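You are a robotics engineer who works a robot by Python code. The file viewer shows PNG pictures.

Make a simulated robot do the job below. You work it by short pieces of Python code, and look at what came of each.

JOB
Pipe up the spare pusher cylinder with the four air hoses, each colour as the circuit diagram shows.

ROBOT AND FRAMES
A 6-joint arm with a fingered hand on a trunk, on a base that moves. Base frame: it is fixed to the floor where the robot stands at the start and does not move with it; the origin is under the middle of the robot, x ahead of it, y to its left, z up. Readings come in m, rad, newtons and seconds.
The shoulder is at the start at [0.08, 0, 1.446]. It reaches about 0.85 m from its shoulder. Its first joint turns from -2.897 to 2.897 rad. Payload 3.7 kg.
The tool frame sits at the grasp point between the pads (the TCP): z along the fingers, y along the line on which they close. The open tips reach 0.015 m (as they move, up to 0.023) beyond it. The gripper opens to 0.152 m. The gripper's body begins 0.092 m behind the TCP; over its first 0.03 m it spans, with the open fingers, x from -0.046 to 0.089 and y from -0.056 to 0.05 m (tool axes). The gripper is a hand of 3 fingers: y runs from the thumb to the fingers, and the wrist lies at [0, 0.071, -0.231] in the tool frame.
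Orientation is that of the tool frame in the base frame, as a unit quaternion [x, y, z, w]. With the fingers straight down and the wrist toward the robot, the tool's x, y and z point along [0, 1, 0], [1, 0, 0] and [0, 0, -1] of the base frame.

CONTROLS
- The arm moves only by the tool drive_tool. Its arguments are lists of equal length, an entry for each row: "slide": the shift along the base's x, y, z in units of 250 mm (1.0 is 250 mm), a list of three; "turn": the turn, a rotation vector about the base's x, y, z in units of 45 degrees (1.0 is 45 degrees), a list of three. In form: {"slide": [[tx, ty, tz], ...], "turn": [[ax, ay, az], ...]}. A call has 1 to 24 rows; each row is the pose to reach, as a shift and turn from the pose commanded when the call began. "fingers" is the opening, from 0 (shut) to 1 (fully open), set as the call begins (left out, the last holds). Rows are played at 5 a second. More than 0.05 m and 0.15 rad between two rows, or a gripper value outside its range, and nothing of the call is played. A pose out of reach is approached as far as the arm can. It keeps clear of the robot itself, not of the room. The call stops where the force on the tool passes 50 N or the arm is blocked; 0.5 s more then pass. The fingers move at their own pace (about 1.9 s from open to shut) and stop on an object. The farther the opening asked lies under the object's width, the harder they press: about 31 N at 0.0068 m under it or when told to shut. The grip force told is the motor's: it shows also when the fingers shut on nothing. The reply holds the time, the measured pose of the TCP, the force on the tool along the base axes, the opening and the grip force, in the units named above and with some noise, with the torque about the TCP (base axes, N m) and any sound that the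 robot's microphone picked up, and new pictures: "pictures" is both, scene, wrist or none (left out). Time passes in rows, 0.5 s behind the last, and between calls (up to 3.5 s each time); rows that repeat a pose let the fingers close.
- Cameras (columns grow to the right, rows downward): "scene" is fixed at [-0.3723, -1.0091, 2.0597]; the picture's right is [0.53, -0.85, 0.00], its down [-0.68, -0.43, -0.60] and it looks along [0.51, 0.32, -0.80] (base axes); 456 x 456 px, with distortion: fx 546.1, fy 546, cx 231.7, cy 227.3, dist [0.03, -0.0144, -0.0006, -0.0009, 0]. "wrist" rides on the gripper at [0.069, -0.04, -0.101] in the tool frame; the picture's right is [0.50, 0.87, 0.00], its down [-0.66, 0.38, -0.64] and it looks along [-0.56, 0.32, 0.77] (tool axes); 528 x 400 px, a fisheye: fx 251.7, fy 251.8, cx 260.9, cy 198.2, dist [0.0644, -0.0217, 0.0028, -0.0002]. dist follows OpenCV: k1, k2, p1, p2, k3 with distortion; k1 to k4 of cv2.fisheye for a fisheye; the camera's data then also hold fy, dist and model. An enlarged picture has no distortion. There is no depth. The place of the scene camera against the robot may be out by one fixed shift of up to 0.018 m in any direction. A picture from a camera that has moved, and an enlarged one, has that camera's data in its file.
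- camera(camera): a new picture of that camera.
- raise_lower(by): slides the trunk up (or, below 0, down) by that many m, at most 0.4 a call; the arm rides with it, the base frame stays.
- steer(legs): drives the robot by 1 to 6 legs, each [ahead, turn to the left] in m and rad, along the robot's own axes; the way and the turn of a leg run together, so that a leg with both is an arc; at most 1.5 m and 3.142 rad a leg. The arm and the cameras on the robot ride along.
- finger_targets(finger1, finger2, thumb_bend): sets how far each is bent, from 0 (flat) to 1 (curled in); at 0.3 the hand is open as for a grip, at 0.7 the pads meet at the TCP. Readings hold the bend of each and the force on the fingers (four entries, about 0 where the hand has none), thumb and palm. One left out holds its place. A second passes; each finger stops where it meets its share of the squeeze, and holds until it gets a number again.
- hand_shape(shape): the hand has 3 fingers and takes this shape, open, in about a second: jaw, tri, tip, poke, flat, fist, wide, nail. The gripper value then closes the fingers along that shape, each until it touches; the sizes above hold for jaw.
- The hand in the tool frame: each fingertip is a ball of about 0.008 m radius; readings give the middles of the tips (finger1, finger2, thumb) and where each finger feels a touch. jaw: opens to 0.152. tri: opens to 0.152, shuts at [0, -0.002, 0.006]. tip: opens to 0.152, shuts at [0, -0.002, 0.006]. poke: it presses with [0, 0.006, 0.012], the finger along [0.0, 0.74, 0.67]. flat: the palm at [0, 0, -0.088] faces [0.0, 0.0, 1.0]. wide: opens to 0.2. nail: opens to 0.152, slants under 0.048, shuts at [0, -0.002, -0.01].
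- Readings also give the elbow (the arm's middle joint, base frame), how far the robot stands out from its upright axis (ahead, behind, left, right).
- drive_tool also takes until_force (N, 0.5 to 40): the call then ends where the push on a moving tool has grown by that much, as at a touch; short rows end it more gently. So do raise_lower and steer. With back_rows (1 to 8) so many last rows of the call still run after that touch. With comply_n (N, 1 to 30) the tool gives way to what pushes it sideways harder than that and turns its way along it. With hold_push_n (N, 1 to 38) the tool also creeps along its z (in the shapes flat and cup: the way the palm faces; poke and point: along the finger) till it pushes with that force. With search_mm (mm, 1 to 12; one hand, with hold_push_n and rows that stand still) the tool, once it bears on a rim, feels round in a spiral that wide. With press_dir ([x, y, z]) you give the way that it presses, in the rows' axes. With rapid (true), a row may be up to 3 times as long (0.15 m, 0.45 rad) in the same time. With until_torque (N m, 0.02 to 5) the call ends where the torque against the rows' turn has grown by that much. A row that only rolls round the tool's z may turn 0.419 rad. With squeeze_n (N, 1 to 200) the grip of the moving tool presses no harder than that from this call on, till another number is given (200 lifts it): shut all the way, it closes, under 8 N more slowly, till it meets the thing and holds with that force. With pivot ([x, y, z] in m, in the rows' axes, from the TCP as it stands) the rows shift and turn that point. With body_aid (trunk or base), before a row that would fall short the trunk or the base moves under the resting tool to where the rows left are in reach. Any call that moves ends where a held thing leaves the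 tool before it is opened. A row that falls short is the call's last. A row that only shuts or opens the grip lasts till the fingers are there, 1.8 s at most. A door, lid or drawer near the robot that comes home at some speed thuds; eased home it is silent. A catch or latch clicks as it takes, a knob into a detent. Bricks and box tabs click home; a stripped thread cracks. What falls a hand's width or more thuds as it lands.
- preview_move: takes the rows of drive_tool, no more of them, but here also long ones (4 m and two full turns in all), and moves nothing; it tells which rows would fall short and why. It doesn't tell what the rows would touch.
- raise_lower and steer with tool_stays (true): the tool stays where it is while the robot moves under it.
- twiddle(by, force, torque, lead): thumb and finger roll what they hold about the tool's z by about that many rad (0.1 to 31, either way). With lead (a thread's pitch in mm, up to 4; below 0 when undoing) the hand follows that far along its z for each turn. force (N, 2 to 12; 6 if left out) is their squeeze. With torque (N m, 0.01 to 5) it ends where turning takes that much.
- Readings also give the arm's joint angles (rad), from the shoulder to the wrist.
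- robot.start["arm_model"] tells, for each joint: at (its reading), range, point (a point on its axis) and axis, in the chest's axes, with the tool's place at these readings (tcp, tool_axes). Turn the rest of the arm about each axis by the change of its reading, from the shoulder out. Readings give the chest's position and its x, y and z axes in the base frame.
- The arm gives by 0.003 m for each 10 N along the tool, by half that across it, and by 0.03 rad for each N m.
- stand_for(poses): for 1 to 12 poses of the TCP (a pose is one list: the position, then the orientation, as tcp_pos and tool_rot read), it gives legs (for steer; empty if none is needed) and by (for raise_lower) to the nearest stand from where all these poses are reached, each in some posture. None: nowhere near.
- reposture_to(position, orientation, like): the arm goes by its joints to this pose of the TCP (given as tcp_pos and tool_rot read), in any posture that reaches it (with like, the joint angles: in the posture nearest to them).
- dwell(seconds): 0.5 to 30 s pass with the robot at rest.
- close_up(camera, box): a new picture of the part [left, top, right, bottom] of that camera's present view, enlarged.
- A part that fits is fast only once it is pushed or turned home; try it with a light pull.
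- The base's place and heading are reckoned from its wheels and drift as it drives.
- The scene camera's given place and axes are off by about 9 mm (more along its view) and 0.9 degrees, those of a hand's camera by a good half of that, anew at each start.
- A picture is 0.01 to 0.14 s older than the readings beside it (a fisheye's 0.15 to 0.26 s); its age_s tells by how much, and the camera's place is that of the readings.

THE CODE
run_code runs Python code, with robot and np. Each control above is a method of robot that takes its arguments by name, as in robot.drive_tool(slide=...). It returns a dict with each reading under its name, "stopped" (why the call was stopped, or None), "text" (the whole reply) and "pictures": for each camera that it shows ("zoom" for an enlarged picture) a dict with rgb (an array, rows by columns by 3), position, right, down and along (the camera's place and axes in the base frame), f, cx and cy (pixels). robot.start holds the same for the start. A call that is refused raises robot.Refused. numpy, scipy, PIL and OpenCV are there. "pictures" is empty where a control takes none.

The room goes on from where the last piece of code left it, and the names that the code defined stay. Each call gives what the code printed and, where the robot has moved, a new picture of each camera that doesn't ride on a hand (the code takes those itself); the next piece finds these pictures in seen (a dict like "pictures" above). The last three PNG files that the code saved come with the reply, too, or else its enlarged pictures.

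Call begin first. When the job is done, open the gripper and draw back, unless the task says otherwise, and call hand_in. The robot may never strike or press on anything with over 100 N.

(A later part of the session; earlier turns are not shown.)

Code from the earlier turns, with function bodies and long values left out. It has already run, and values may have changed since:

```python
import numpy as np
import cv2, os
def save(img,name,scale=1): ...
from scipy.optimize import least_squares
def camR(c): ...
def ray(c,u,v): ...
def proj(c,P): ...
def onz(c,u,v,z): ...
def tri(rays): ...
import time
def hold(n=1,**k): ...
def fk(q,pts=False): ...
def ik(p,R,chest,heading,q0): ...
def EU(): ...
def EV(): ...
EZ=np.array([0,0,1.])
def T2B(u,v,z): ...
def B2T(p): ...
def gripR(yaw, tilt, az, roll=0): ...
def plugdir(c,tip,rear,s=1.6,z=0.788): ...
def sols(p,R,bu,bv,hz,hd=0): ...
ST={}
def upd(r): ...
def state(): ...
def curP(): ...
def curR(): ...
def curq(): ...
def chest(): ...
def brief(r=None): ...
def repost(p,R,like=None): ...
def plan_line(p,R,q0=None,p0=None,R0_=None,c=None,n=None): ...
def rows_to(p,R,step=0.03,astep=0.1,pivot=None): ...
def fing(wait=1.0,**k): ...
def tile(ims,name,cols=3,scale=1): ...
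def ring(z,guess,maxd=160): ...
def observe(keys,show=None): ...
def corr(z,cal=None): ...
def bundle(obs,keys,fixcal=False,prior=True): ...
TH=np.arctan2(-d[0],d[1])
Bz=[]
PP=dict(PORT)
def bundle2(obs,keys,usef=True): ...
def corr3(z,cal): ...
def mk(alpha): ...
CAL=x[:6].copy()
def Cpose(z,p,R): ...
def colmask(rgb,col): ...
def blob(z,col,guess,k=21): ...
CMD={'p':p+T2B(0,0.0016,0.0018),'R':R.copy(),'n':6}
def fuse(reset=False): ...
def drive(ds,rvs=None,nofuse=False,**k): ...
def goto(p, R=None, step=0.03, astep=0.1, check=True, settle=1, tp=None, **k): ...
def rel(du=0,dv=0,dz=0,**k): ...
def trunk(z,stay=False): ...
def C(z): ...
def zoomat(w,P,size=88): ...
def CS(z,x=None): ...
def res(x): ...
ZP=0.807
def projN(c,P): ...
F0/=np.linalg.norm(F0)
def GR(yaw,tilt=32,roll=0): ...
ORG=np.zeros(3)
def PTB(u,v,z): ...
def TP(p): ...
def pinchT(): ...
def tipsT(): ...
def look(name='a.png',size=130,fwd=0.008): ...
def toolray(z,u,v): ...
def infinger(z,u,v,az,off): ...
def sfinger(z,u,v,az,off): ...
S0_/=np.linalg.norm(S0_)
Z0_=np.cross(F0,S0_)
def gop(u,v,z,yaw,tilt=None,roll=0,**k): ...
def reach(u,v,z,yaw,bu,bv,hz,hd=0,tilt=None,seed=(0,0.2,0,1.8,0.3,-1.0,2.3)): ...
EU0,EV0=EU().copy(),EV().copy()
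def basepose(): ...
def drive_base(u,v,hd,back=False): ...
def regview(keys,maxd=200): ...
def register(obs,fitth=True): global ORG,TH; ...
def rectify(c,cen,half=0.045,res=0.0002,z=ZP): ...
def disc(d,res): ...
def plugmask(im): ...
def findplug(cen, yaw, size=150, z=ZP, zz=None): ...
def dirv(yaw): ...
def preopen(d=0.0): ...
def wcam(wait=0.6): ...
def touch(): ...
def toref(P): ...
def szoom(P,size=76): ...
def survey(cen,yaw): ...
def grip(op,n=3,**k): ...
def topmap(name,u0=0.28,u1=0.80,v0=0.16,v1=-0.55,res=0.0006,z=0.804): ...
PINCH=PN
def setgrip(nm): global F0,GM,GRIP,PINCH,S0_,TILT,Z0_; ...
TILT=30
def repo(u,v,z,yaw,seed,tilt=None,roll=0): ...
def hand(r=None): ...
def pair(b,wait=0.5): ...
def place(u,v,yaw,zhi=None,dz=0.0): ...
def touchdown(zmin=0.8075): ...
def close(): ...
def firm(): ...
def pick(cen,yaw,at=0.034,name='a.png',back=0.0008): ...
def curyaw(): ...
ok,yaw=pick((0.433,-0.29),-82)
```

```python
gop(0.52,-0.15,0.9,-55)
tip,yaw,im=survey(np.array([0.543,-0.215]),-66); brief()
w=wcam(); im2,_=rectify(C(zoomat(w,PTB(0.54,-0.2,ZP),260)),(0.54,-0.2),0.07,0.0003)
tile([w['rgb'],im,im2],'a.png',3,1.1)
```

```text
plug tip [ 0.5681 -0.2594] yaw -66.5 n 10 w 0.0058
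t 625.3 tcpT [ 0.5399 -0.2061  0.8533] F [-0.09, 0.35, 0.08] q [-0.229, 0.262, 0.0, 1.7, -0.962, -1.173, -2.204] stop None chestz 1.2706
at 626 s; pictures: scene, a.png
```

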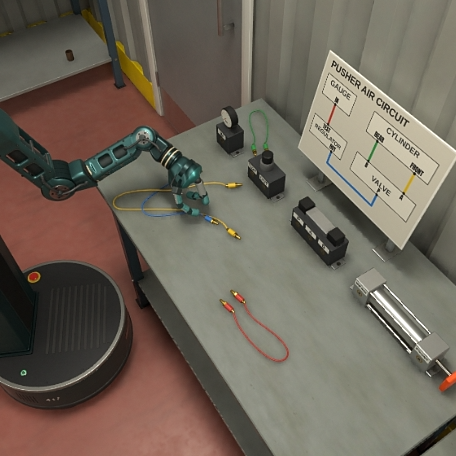

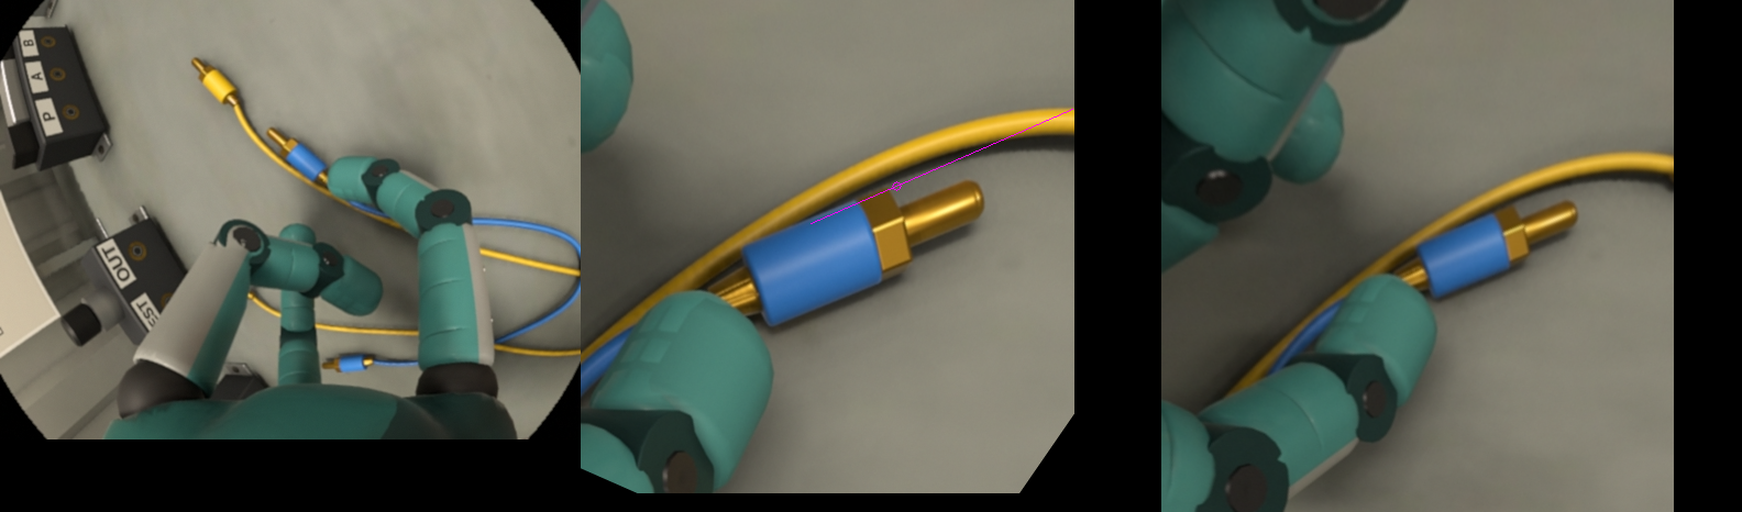

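```python
PARTS=[[(0,0.0024),(0.001,0.0034),(0.0156,0.0034)],[(0.0156,0.0072),(0.0215,0.0072)],[(0.0215,0.0074),(0.0435,0.0074),(0.0442,0.0067)],[(0.0442,0.0043),(0.052,0.0028)]]
_an=np.linspace(0,2*np.pi,36,endpoint=False)
def hulls(c,tip,ax):
    e1=np.cross(ax,[0.3,0.2,0.93]); e1/=np.linalg.norm(e1); e2=np.cross(ax,e1); circ=np.cos(_an)[:,None]*e1+np.sin(_an)[:,None]*e2; out=[]
    Ri=np.linalg.inv(camR(c))
    for part in PARTS:
        P=np.vstack([tip-ax*s+r*circ for s,r in part]); p=(P-c['position'])@Ri.T; xy=np.c_[c['cx']+c['f']*p[:,0]/p[:,2],c['cy']+c['f']*p[:,1]/p[:,2]]
        idx=cv2.convexHull(xy.astype(np.float32),returnPoints=False)[:,0]; out.append(xy[idx])
    return out
def sdist(H,pts):
    ds=[]
    for h in H:
        e=np.roll(h,-1,0)-h; n=np.c_[e[:,1],-e[:,0]]; n/=np.linalg.norm(n,axis=1)[:,None]+1e-12
        if ((h.mean(0)-h[0])@n[0])>0: n=-n
        ds.append((pts@n.T-(n*h).sum(1)).max(1))
    ds=np.array(ds); return ds.min(0),ds.argmin(0)
def masks(rgb):
    b=cv2.GaussianBlur(rgb,(0,0),0.8); hsv=cv2.cvtColor(b,cv2.COLOR_RGB2HSV).astype(int); H,S,V=hsv[...,0],hsv[...,1],hsv[...,2]
    teal=((H>73)&(H<97)&(S>50)&(V>15)); m=((S>110)&(V>22)&~teal).astype(np.uint8)
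    m=cv2.morphologyEx(m,cv2.MORPH_OPEN,np.ones((3,3),np.uint8))
    cs,_=cv2.findContours(m,cv2.RETR_CCOMP,cv2.CHAIN_APPROX_NONE)
    for c in cs:
        if cv2.contourArea(c)<500: cv2.drawContours(m,[c],0,1,-1)
    teal=cv2.morphologyEx(teal.astype(np.uint8),cv2.MORPH_OPEN,np.ones((5,5),np.uint8))
    return m,teal
def edges(rgb):
    m,teal=masks(rgb); t=cv2.dilate(teal,np.ones((9,9),np.uint8))
    cs,_=cv2.findContours(m,cv2.RETR_LIST,cv2.CHAIN_APPROX_NONE); p=np.vstack([c[:,0,:] for c in cs if len(c)>40])
    k=(t[p[:,1],p[:,0]]==0)&(p.min(1)>2)&(p.max(1)<rgb.shape[0]-3); return p[k].astype(float),m,teal
def draw(rgb,H,col=(255,0,255)):
    im=rgb.copy()
    for h in H: cv2.polylines(im,[np.round(h*8).astype(np.int32)],True,col,1,cv2.LINE_AA,3)
    return im
WPART=np.array([1.0,0.3,1.0,0.3])
def refine(c,pts,mk_,x,prior=None,scales=(8,3,1.2)):
    for sc in scales:
        d,pi=sdist(hulls(c,*mk_(x)),pts); k=np.abs(d)<sc*3; q=pts[k]; w=WPART[pi[k]]
        def res(y):
            r=(sdist(hulls(c,*mk_(y)),q)[0]+0.5); r=np.sign(r)*sc*np.sqrt(np.log1p((r/sc)**2))*w
            return r if prior is None else np.r_[r,prior(y)]
        s=least_squares(res,x,x_scale=1.0,diff_step=None,method='lm'); x=s.x
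    d,pi=sdist(hulls(c,*mk_(x)),pts); return x,int((np.abs(d+0.5)<1.5).sum())
def findplug(cen,yaw,size=150,z=ZP,zz=None):
    if zz is None:
        w=wcam(); zz=zoomat(w,PTB(cen[0],cen[1],z),size)
    c=C(zz); pts,m,teal=edges(zz['rgb'])
    res=0.0005; c2=dict(c); c2['rgb']=(m*255).astype(np.uint8); im,f=rectify(c2,cen,0.06,res,z); im=im.astype(np.float32)/255
    best=(-1e9,)
    for a in yaw+np.arange(-50,51,4):
        n=61; Y,X=np.mgrid[-n:n+1,-n:n+1]*res; d=dirv(a); s=0.026-(-Y*d[0]-X*d[1]); t=np.abs(Y*d[1]-X*d[0])
        rr=np.where(s<0,0,np.where(s<0.0156,0.0036,np.where(s<0.0442,0.0077,np.where(s<0.052,0.0036,0))))
        K=(t<rr).astype(np.float32); K2=cv2.dilate(K,np.ones((11,11),np.uint8))-cv2.dilate(K,np.ones((3,3),np.uint8)); K2[s>0.044]=0
        sc=cv2.filter2D(im,-1,K-K2*0.8,borderType=cv2.BORDER_CONSTANT)
        yy,xx=np.mgrid[:sc.shape[0],:sc.shape[1]]; sc[np.hypot(yy-120,xx-120)*res>0.03]=-1e9
        i=np.unravel_index(sc.argmax(),sc.shape)
        if sc[i]>best[0]: best=(sc[i],f(i[1],i[0]),a)
    t0=best[1]+dirv(best[2])*0.026
    mk_=lambda x:(PTB(x[0]/1000,x[1]/1000,z),T2B(*dirv(x[2]),0))
    x,n=refine(c,pts,mk_,np.array([t0[0]*1000,t0[1]*1000,best[2]]))
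    print('plug tip',x[:2].round(1),'yaw %.1f'%x[2],'score %.0f'%best[0],'inliers',n)
    return x[:2]/1000,x[2],draw(zz['rgb'],hulls(c,*mk_(x)))
t=time.time(); tip,yaw,im=findplug(np.array([0.543,-0.215]),-66); print(time.time()-t); save(im,'a.png',1.8)
```

```text
plug tip [ 552.3 -242.5] yaw -68.4 score 2080 inliers 304
4.719404697418213
at 626 s; pictures: scene, a.png
```

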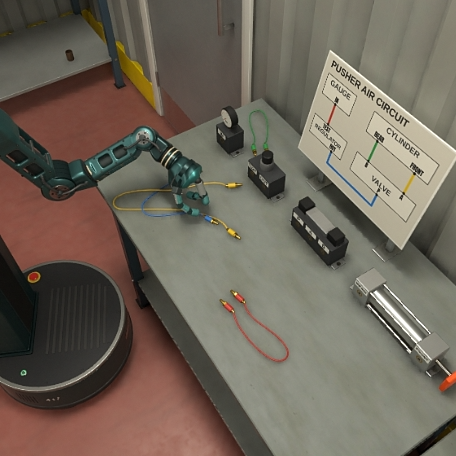

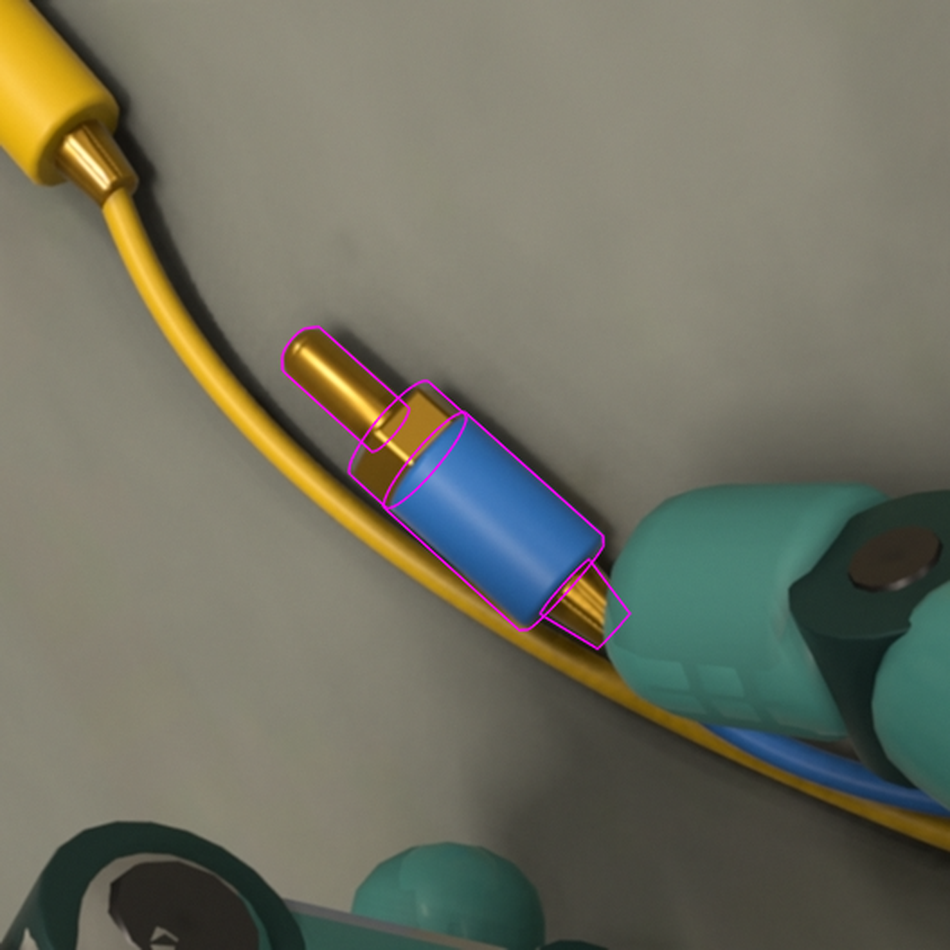

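```python
gop(0.56,-0.25,0.86,-70)
ok,yaw=pick((0.572,-0.293),-75)
if ok:
    rel(dz=0.012,step=0.006)
    place(0.615,-0.272,-65,zhi=0.83)
    gop(0.56,-0.18,0.88,-60); upd(robot.dwell(seconds=5))
    tip,yaw,im=survey(np.array([0.548,-0.21]),-64)
    w=wcam(); tile([w['rgb'],im],'b.png',2,1.3)
```

```text
plug tip [ 578. -320.] yaw -75.4 score 2298 inliers 346
bend [0.63, 0.63, 1.0] ff [0.0, 1.5] 0.0 f1 [-3.  19.2  0.1] f2 [ -2.9 -19.3  -0.1] F [ 0.5 -0.5  1.1] touch: [-, [-0.0135, 0.014, 0.0163], -]
down at [ 0.5697 -0.2871  0.8103]
bend [0.63, 0.63, 1.0] ff [0.0, 0.8] 0.1 f1 [-3.  19.2  0.1] f2 [ -2.9 -19.3  -0.1] F [-0.2 -0.5  1. ] touch: [-, [-0.0148, 0.0138, 0.016], -]
bend [0.65, 0.67, 1.0] ff [1.5, 1.2] 0.0 f1 [-1.6 15.2  1.2] f2 [  0.5 -12.1  -1.1] F [-0.2 -0.1  0. ] touch: [[0.0083, 0.0102, 0.0097], [-0.005, 0.0084, 0.0065], -]
bend [0.65, 0.67, 1.0] ff [5.6, 3.6] 0.0 f1 [-0.1 15.   3.1] f2 [  1.4 -11.9   2.5] F [0.3 0.  2.6] touch: [[0.0082, 0.0106, 0.0131], [-0.0053, 0.0078, 0.01], -]
bend [0.64, 0.67, 1.0] ff [3.0, 2.8] 0.0 f1 [-1.9 14.5  3.2] f2 [  2.  -10.3   0.9] F [ 0.3  0.1 -0.2] touch: [[0.0071, 0.0093, 0.0096], [-0.0047, 0.0076, 0.0103], -]
held True
STOPPED stopped in row 8: the force on the tool changed by as much as was asked; the commanded pose now lies on the row's line, as far along as the tool got
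bend [0.61, 0.61, 1.0] ff [0.0, 0.0] 0.0 f1 [-5.3 21.9 -0.2] f2 [ -4.6 -21.9  -0.2] F [ 0.  -0.1 -0. ] None
plug tip [ 547.6 -246.3] yaw -70.8 score 2244 inliers 219
at 667 s; pictures: scene, a.png, b.png
```

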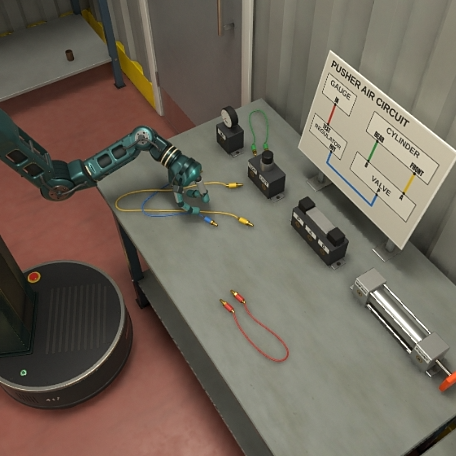

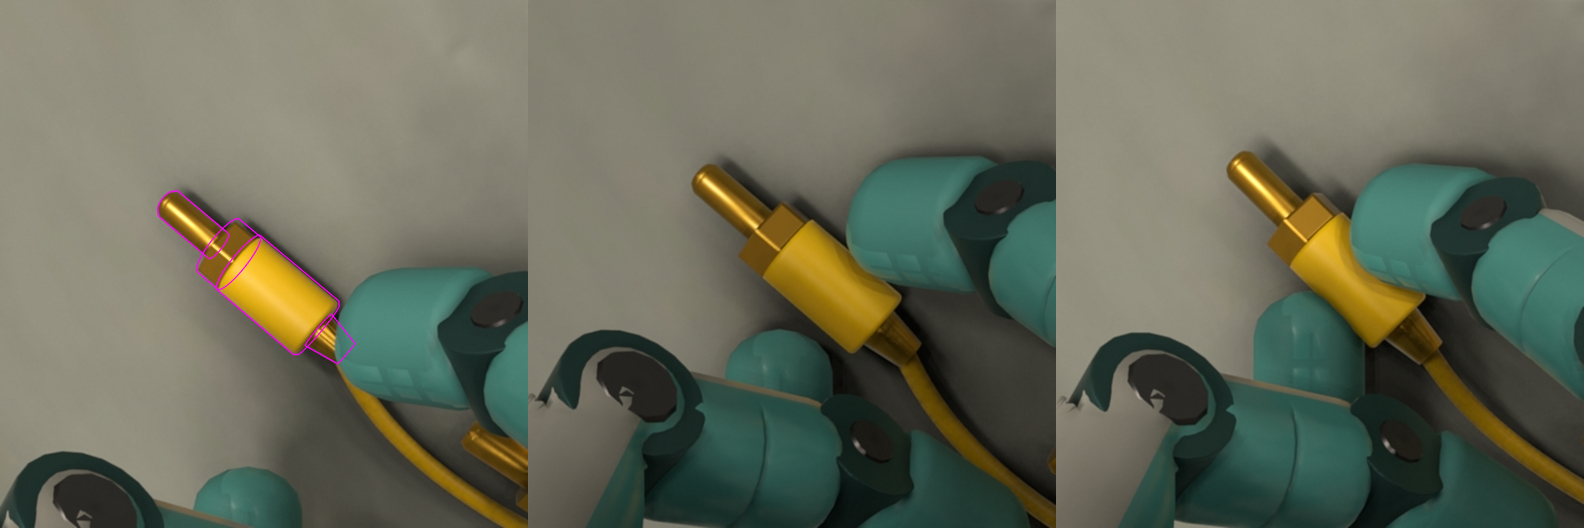

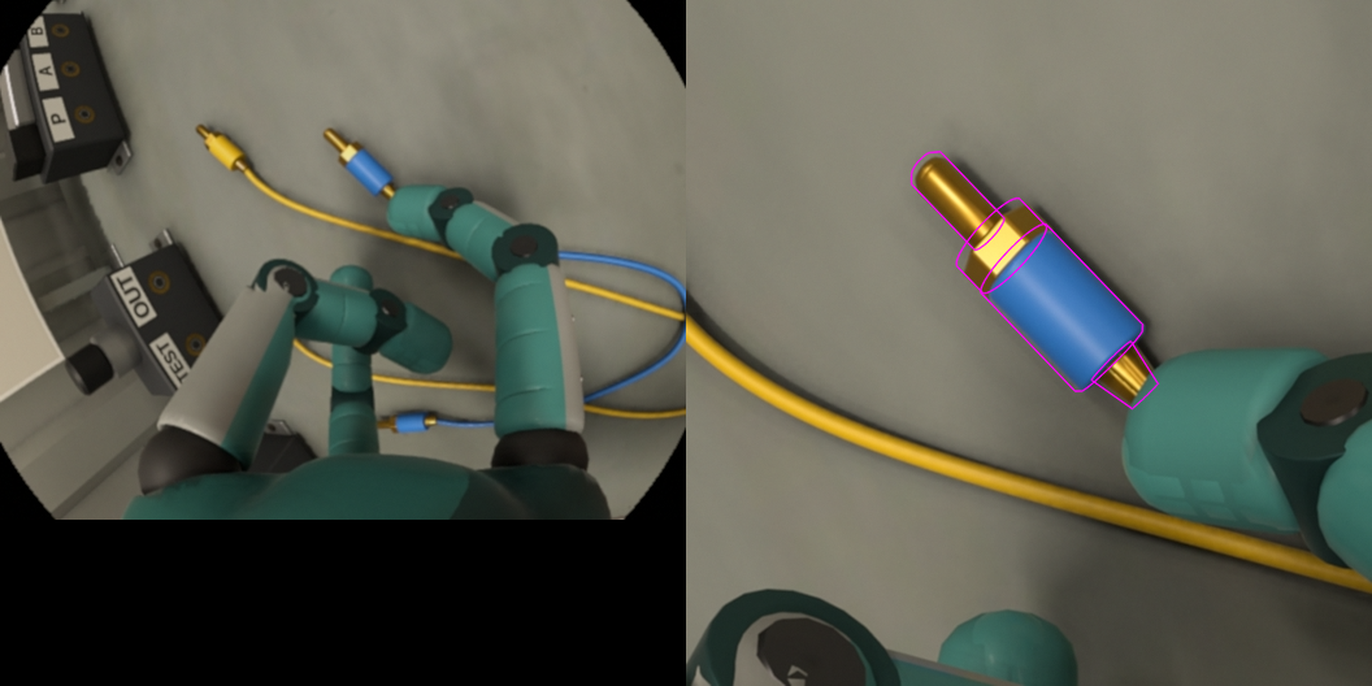

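```python
def reach(u,v,z,yaw,bu,bv,hz,hd=0,tilt=None,seed=(0,0.2,0,1.8,-0.6,-1.0,-2.5),roll=0):
    R=GR(yaw,TILT if tilt is None else tilt,roll); q,e=ik(PTB(u,v,z)-R@PINCH,R,PTB(bu,bv,hz),TH+np.radians(hd),seed)
    el=fk(q,True)[2][2][2]+hz
    return f"{np.round(q[[0,1,3,4,5,6]],2)} e={e:.3f} el={el:.2f}"
for bv in (-0.15,-0.25,-0.33):
    for hz in (1.24,1.32):
        print(bv,hz,'pick',reach(0.536,-0.214,0.81,-71,0.02,bv,hz),'| ins',reach(0.71,-0.22,0.84,0,0.02,bv,hz),'| roll-12',reach(0.71,-0.22,0.84,0,0.02,bv,hz,roll=-12),'| roll12',reach(0.71,-0.22,0.84,0,0.02,bv,hz,roll=12))
```

```text
-0.15 1.24 pick [-0.26  0.3   1.63 -1.22 -1.62 -1.93] e=0.000 el=0.92 | ins [ 0.07  0.46  1.47 -0.14 -0.69 -3.  ] e=0.035 el=0.95 | roll-12 [-0.01  0.45  1.43 -0.37 -0.64 -3.  ] e=0.033 el=0.95 | roll12 [ 0.15  0.47  1.47  0.09 -0.73 -3.  ] e=0.035 el=0.95
-0.15 1.32 pick [-0.26  0.28  1.35 -1.22 -1.52 -1.66] e=0.000 el=1.00 | ins [ 0.08  0.44  1.2  -0.16 -0.4  -3.  ] e=0.029 el=1.03 | roll-12 [ 0.03  0.44  1.17 -0.36 -0.37 -3.  ] e=0.019 el=1.03 | roll12 [ 0.13  0.44  1.21  0.04 -0.44 -3.  ] e=0.038 el=1.03
-0.25 1.24 pick [-0.48  0.41  1.45 -1.27 -1.81 -1.8 ] e=0.000 el=0.94 | ins [-0.08  0.46  1.49 -0.14 -0.73 -3.  ] e=0.004 el=0.95 | roll-12 [-0.16  0.47  1.45 -0.36 -0.73 -3.  ] e=0.004 el=0.95 | roll12 [ 0.    0.45  1.49  0.08 -0.72 -3.  ] e=0.004 el=0.95
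-0.25 1.32 pick [-0.48  0.41  1.15 -1.22 -1.71 -1.51] e=0.000 el=1.02 | ins [-0.07  0.43  1.23 -0.15 -0.45 -2.98] e=0.000 el=1.02 | roll-12 [-0.15  0.45  1.19 -0.49 -0.46 -2.84] e=0.000 el=1.03 | roll12 [-0.01  0.43  1.23  0.07 -0.43 -3.  ] e=0.007 el=1.02
-0.33 1.24 pick [-0.63  0.55  1.22 -1.27 -1.92 -1.66] e=0.000 el=0.97 | ins [-0.25  0.5   1.43 -0.35 -0.74 -2.79] e=0.000 el=0.96 | roll-12 [-0.32  0.53  1.36 -0.56 -0.76 -2.8 ] e=0.000 el=0.96 | roll12 [-0.17  0.47  1.45 -0.13 -0.7  -2.79] e=0.000 el=0.95
-0.33 1.32 pick [-0.63  0.58  0.85 -1.17 -1.8  -1.33] e=0.000 el=1.05 | ins [-0.25  0.48  1.15 -0.53 -0.48 -2.58] e=0.000 el=1.03 | roll-12 [-0.32  0.52  1.07 -0.81 -0.53 -2.49] e=0.000 el=1.04 | roll12 [-0.17  0.45  1.18 -0.22 -0.41 -2.69] e=0.000 el=1.03
at 667 s; pictures: none, as the robot has not moved
```

```python
gop(0.52,-0.17,0.99,-55); trunk(1.30)
drive_base(0.02,-0.33,0)
print(pinchT(),curyaw())
gop(0.62,-0.25,0.90,-5); brief()
o,ims=regview(['TEST','OUT','P','A']); 
gop(0.62,-0.14,0.88,-10); o2,ims2=regview(['IN','TEST','OUT','P'])
tile(ims+ims2,'a.png',4); save(wcam()['rgb'],'b.png',1.5)
```

```text
t 679.0 tcpT [ 0.6096 -0.3348  1.0306] F [-0.3, 0.1, -0.39] q [-0.211, 0.389, 0.0, 2.159, -0.667, -1.459, -2.765] stop None chestz 1.2995
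base [ 0.04  -0.323  1.414]
[ 0.5992 -0.3196  1.0214] -27.4062266159029
t 680.7 tcpT [ 0.6291 -0.2648  0.9098] F [-0.3, 0.1, -0.39] q [-0.227, 0.18, 0.0, 1.923, -0.403, -0.937, -2.773] stop None chestz 1.2995
at 684 s; pictures: scene, a.png, b.png
```

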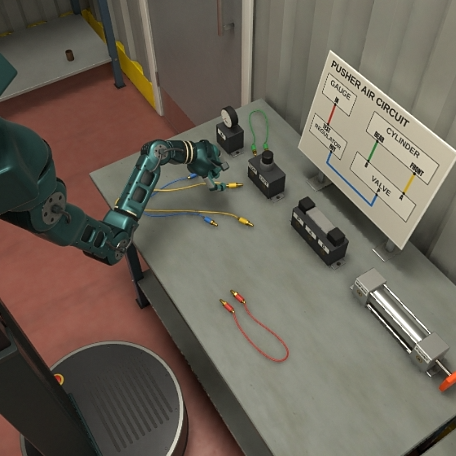

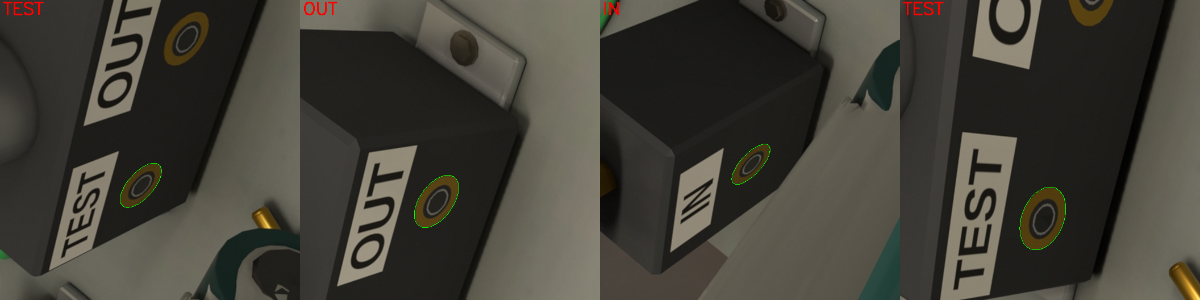

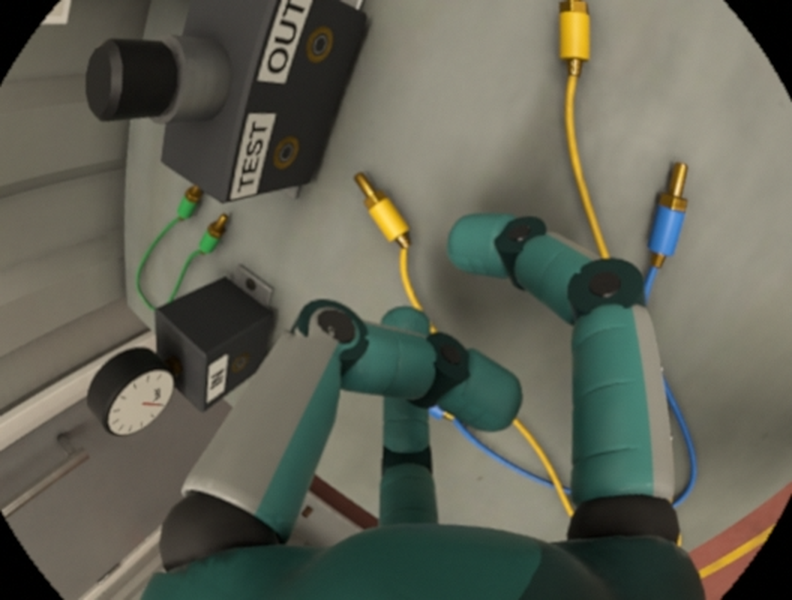

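```python
register(o+o2)
gop(0.56,-0.2,0.88,-45)
ok,yaw=pick((0.539,-0.222),-71,at=0.035,back=0.0012)
```

```text
registered [0.0038 0.0163 0.0019] res [('TEST', 0.2), ('OUT', 0.3), ('IN', 0.1), ('TEST', 0.3)] base [ 0.036 -0.338  1.302]
plug tip [ 547.6 -246.1] yaw -69.0 score 2162 inliers 258
bend [0.63, 0.63, 1.0] ff [1.5, 2.0] 0.1 f1 [-3.6 17.7  0.5] f2 [ -2.9 -19.5   0.3] F [0.1 0.  3.2] touch: [[0.0158, 0.0143, 0.0155], [-0.0165, 0.0156, 0.0147], -]
down at [ 0.5352 -0.2135  0.8116]
STOPPED stopped in row 2: the held thing left the tool; the commanded pose is now the measured one
bend [0.63, 0.63, 1.0] ff [0.1, 0.4] 0.1 f1 [-1.7 17.8 -0.1] f2 [ -2.5 -19.3   0.4] F [-0.  -0.4  0.6] touch: [-, [-0.0146, 0.0144, 0.0157], -]
bend [0.67, 0.65, 1.0] ff [1.4, 1.5] 0.0 f1 [ 0.2 13.3 -1.1] f2 [ -1.6 -15.5   0.3] F [-0.4  0.2  0.3] touch: [[0.0057, 0.008, 0.007], [-0.0084, 0.0088, 0.0076], -]
bend [0.67, 0.65, 1.0] ff [3.3, 4.4] 0.0 f1 [ 0.8 12.   0.8] f2 [  0.9 -14.    2.2] F [0.1 0.4 1.3] touch: [[0.0055, 0.009, 0.0089], [-0.0092, 0.0097, 0.0111], -]
bend [0.67, 0.65, 1.0] ff [2.8, 2.8] 0.1 f1 [ 0.8 12.   0.8] f2 [  0.9 -14.    2.2] F [0.4 0.1 0. ] touch: [[0.0065, 0.0081, 0.0088], [-0.0074, 0.0088, 0.0091], -]
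held True
at 705 s; pictures: scene, a.png
```

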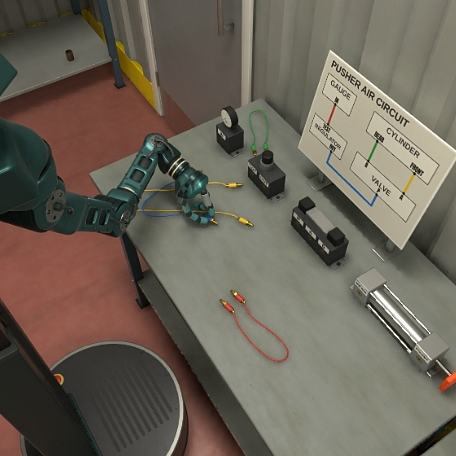

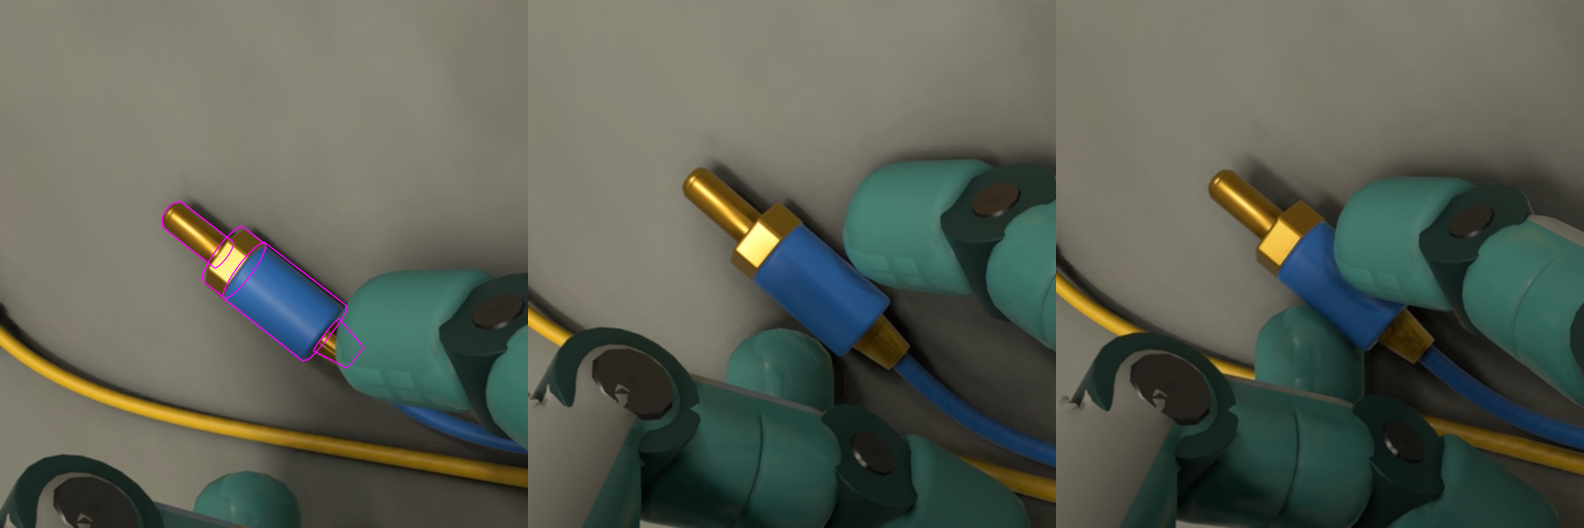

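```python
rel(dz=0.02,step=0.008); firm()
def setdims(d):
    global PARTS
    rp,lp,rb,lb,ch,rc0,rc1,lc=np.array(d)/1000
    PARTS=[[(0,rp-ch),(ch*0.3,rp-ch*0.3),(ch,rp),(lp,rp)],[(lp,rb*0.96),(lp+0.0058,rb*0.96)],[(lp+0.0058,rb),(lb-0.0007,rb),(lb,rb-0.0007)],[(lb,rc0),(lc,rc1)]]
d0=np.array([3.4,15.6,7.3,44.2,1.3,4.2,2.8,52.0]); setdims(d0)
for zi in range(3):
    c=C(Bz[zi]); pts_,m,teal=edges(Bz[zi]['rgb'])
    mk_=lambda x:(np.array([x[0],x[1],807.])/1000,np.array([np.cos(np.radians(x[2])),np.sin(np.radians(x[2])),0]))
    dd=PP['tip2']-PP['rear2']; setdims(d0)
    x,n=refine(c,pts_,mk_,np.array([PP['tip2'][0]*1000,PP['tip2'][1]*1000,np.degrees(np.arctan2(dd[1],dd[0]))]))
    dist,pi=sdist(hulls(c,*mk_(x)),pts_); q=pts_[np.abs(dist)<3]
    def res(y):
        setdims(y[3:]); return np.r_[sdist(hulls(c,*mk_(y[:3])),q)[0]+0.5,(y[3:]-d0)*0.5]
    s=least_squares(res,np.r_[x,d0],loss='soft_l1',f_scale=0.5); print(n,len(q),s.x[3:].round(2))
    if zi==0: setdims(s.x[3:]); save(draw(Bz[0]['rgb'],hulls(c,*mk_(s.x[:3])))[220:500,100:300],'a.png',3)
```

```text
bend [0.68, 0.66, 1.0] ff [11.0, 11.5] 0.0 f1 [ 1.9 10.6 -0.3] f2 [  1.3 -13.4   0.9] F [-0.1 -0.1  0.1] touch: [[0.0064, 0.0082, 0.0096], [-0.0078, 0.0082, 0.0088], -]
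476 588 [ 3.35 15.49  7.04 43.94  1.77  3.84  2.89 51.9 ]
504 608 [ 3.46 15.62  7.05 43.99  1.5   3.9   2.85 51.95]
336 376 [ 3.46 14.65  7.19 42.37  6.66  4.03  3.05 50.41]
at 710 s; pictures: scene, a.png
```

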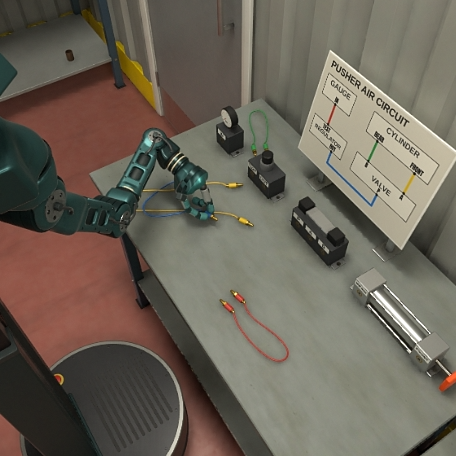

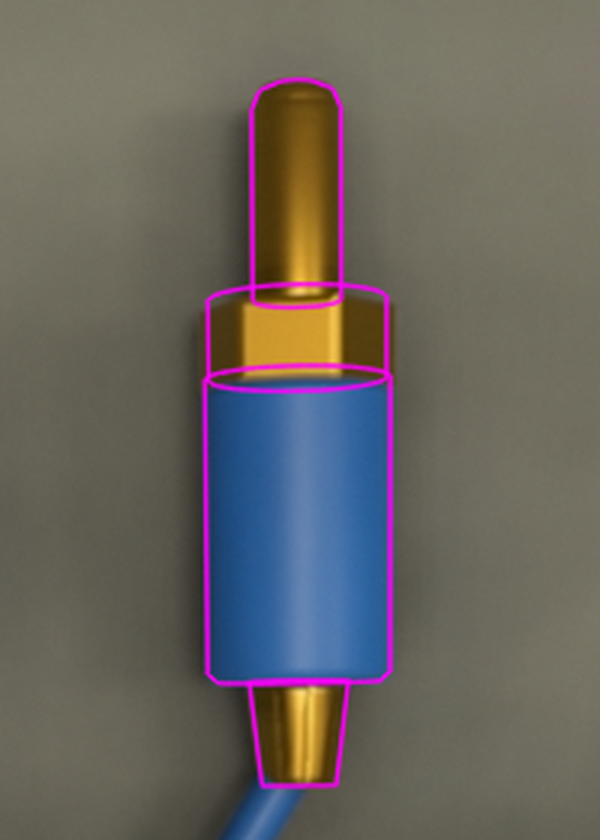

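```python
DIM=np.array([3.33,15.9,7.05,44.0,1.5,3.9,2.85,52.0]); setdims(DIM)
def CSn(z):
    # scene camera expressed in the present odometry frame
    c=CS(z); M=np.array([EU(),EV(),EZ]).T@np.array([EU0,EV0,EZ]); c['position']=ORG+M@c['position']
    for k in ('right','down','along'): c[k]=M@c[k]
    return c
def intool(c):
    c=dict(c); Rt=CMD['R']; c['position']=Rt.T@(c['position']-CMD['p'])
    for k in ('right','down','along'): c[k]=Rt.T@c[k]
    return c
def wtool(z): return corr3(dict(z,Pt=np.zeros(3),Rt=np.eye(3)),np.r_[CAL,0])
t_=np.radians(30)
def gframe():
    t=np.radians(TILT); fw=F0*np.cos(t)+Z0_*np.sin(t); up=F0*np.sin(t)-Z0_*np.cos(t); return fw,S0_,up
def mkhand(x):
    fw,rt,up=gframe(); ax=fw+rt*np.tan(np.radians(x[3]))+up*np.tan(np.radians(x[4])); ax/=np.linalg.norm(ax)
    return PINCH+(fw*x[0]+rt*x[1]+up*x[2])/1000,ax
def wview():
    fw,rt,up=gframe(); w=wcam(); z=zoomat(w,CMD['p']+CMD['R']@(PINCH+fw*0.009),130); return z
def sview():
    fw,rt,up=gframe(); state(); z=szoom(CMD['p']+CMD['R']@(PINCH+fw*0.012),40); return intool(CSn(z))
def inhand(zw,svs=(),x0=None,name=None):
    fw,rt,up=gframe(); t=np.array(ST['fingertips']); mid=(t[0]+t[1])/2
    views=[(wtool(zw),edges(zw['rgb'])[0])]+[(c,edges(c['rgb'])[0]) for c in svs]
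    def cam(i,y):
        c=views[i][0]
        if i==0: return c
        c=dict(c); c['position']=c['position']+(c['right']*y[5+2*i]+c['down']*y[6+2*i])/1000; return c
    def H(i,y):
        d=DIM.copy(); 
        if i==0: d[0]+=y[5]; d[2]+=y[6]
        setdims(d); return hulls(cam(i,y),*mkhand(y))
    def prior(y):
        tip,ax=mkhand(y); e=tip+ax*((mid-tip)@ax)-mid
        return np.r_[e@rt/0.0006,e@up/0.002,y[3]/6,y[4]/10,y[5]/0.15,y[6]/0.15,y[7:]/2.5]*6
    m=(mid-PINCH)*1000
    y=np.r_[[33,m@rt,m@up,0,0] if x0 is None else x0[:5],0,0,np.zeros(2*len(svs))]
    if x0 is None:
        best=None
        for f in range(22,44,2):
            for pit in range(-20,21,3):
                yy=y.copy(); yy[0]=f; yy[4]=pit; yy[2]+=f*np.tan(np.radians(pit)); sc=np.exp(-(sdist(H(0,yy),views[0][1])[0]/6)**2).sum()
                if best is None or sc>best[0]: best=(sc,yy)
        y=best[1]
    for i in range(1,len(views)):
        best=None
        for a in np.arange(-6,6.1,1):
            for b in np.arange(-6,6.1,1):
                yy=y.copy(); yy[5+2*i]=a; yy[6+2*i]=b; sc=np.exp(-(sdist(H(i,yy),views[i][1])[0]/3)**2).sum()
                if best is None or sc>best[0]: best=(sc,yy)
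        y=best[1]
    for sc in (6,2.5,1.2):
        Q_=[]
        for i in range(len(views)):
            d,pi=sdist(H(i,y),views[i][1]); k=np.abs(d)<sc*3; Q_.append((views[i][1][k],WPART[pi[k]]))
        def res(y):
            out=[]
            for i,(q,w) in enumerate(Q_):
                r=sdist(H(i,y),q)[0]+0.5; out.append(np.sign(r)*sc*np.sqrt(np.log1p((r/sc)**2))*w)
            return np.r_[np.concatenate(out),prior(y)]
        y=least_squares(res,y,method='lm').x
    ims=[draw(views[i][0]['rgb'],H(i,y)) for i in range(len(views))]; setdims(DIM)
    print('in hand: tip fwd %.1f right %.1f up %.1f  yaw(right) %.1f pitch(up) %.1f'%tuple(y[:5]),y[5:].round(2),[len(q[0]) for q in Q_])
    if name: tile(ims,name,3,1.1)
    return y
zw=wview(); y=inhand(zw)
p=pinchT(); gop(p[0]+0.02,p[1],0.87,-65); s1=sview(); gop(p[0]+0.02,p[1],0.87,-65,roll=-30); s2=sview(); gop(p[0]+0.02,p[1],0.87,-65); zw=wview()
y0=inhand(zw,x0=y); y=inhand(zw,[s1,s2],x0=y,name='a.png')
```

```text
in hand: tip fwd 36.1 right -2.6 up 6.4  yaw(right) -1.6 pitch(up) 10.5 [-0.03  0.01] [239]
Traceback (most recent call last):
  File "code69", line 68, in <module>
    p=pinchT(); gop(p[0]+0.02,p[1],0.87,-65); s1=sview(); gop(p[0]+0.02,p[1],0.87,-65,roll=-30); s2=sview(); gop(p[0]+0.02,p[1],0.87,-65); zw=wview()
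                                                          ~~~^^^^^^^^^^^^^^^^^^^^^^^^^^^^^^^^^^
  File "code32", line 4, in gop
    def gop(u,v,z,yaw,tilt=None,roll=0,**k): return goto(PTB(u,v,z),GR(yaw,TILT if tilt is None else tilt,roll),tp=PINCH,**k)
                                                    ~~~~^^^^^^^^^^^^^^^^^^^^^^^^^^^^^^^^^^^^^^^^^^^^^^^^^^^^^^^^^^^^^^^^^^^^^
  File "code22", line 23, in goto
    if e>2e-3 or j>0.7 or el<0.885: raise Exception(f'bad path e={e:.4f} jump={j:.2f} elbow={el:.3f} q={q}')
                                    ^^^^^^^^^^^^^^^^^^^^^^^^^^^^^^^^^^^^^^^^^^^^^^^^^^^^^^^^^^^^^^^^^^^^^^^^
Exception: bad path e=0.0041 jump=0.39 elbow=1.032 q=[-0.5914  0.9965  0.      0.2356 -1.1564 -1.7754 -1.6757]
at 712 s; pictures: scene, 1047_zoom.png, 1050_zoom.png
```

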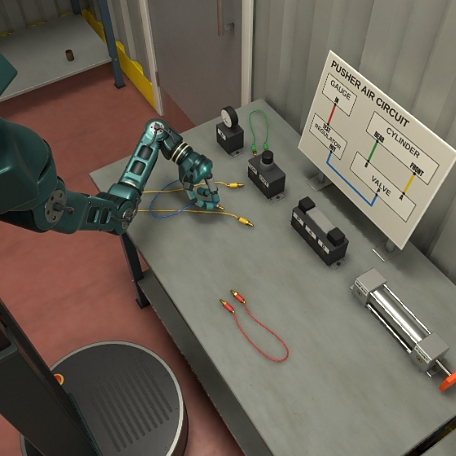

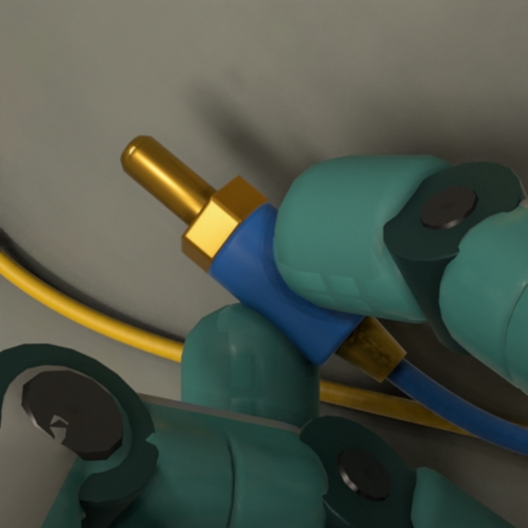

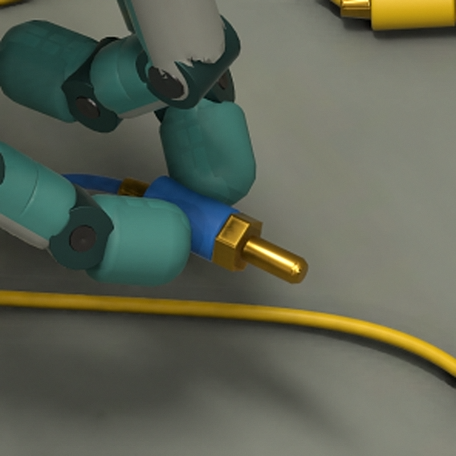

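```python
gop(0.61,-0.22,0.87,-25,step=0.01,astep=0.06); hand()
s1=sview(); gop(0.61,-0.22,0.87,-25,roll=-35); s2=sview(); gop(0.61,-0.22,0.87,-25); zw=wview()
y0=inhand(zw); y=inhand(zw,[s1,s2],x0=y0,name='a.png')
```

```text
bend [0.68, 0.66, 1.0] ff [10.3, 10.3] 0.0 f1 [ 1.9 10.6 -0.3] f2 [  1.3 -13.4   0.9] F [ 0.   0.  -0.4] touch: [[0.0063, 0.0069, 0.0092], [-0.0083, 0.0076, 0.0097], -]
in hand: tip fwd 31.0 right 3.7 up 1.8  yaw(right) 8.5 pitch(up) 4.4 [-0.04 -0.01] [288]
in hand: tip fwd 31.7 right 1.5 up -1.6  yaw(right) 4.0 pitch(up) 2.2 [-0.05 -0.   -2.68  1.37 -3.07 -1.55] [215, 364, 316]
at 720 s; pictures: scene, a.png
```

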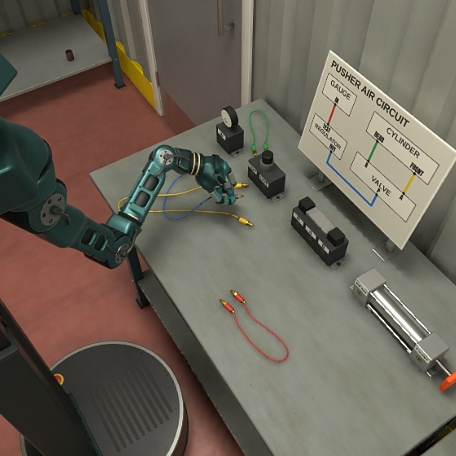

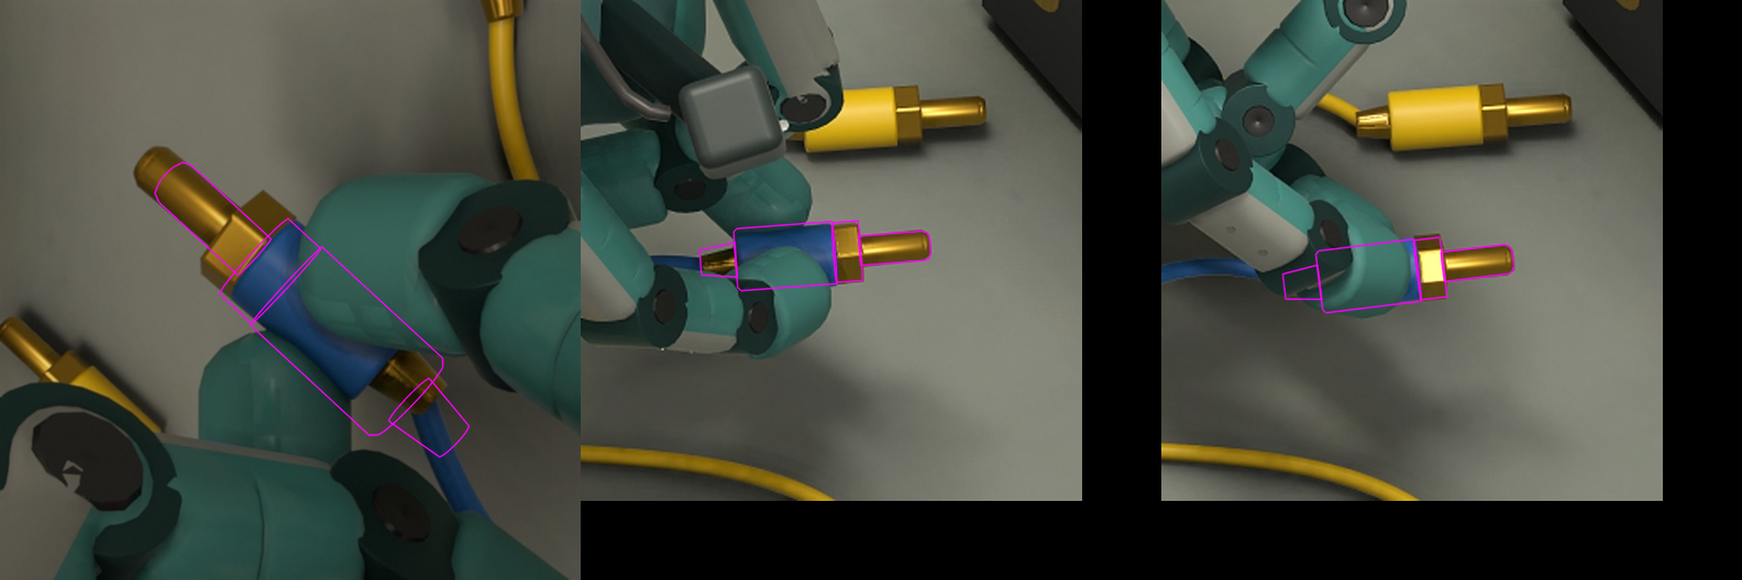

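```python
pts_,m,teal=edges(zw['rgb']); im=np.clip(zw['rgb'].astype(float)*1.8,0,255).astype(np.uint8)
for p in pts_.astype(int): im[p[1],p[0]]=(255,0,255)
hsv=cv2.cvtColor(cv2.GaussianBlur(zw['rgb'],(0,0),0.8),cv2.COLOR_RGB2HSV)
tile([im,np.dstack([hsv[...,1]]*3)],'a.png',2,1.5)
```

```text
at 720 s; pictures: a.png
```

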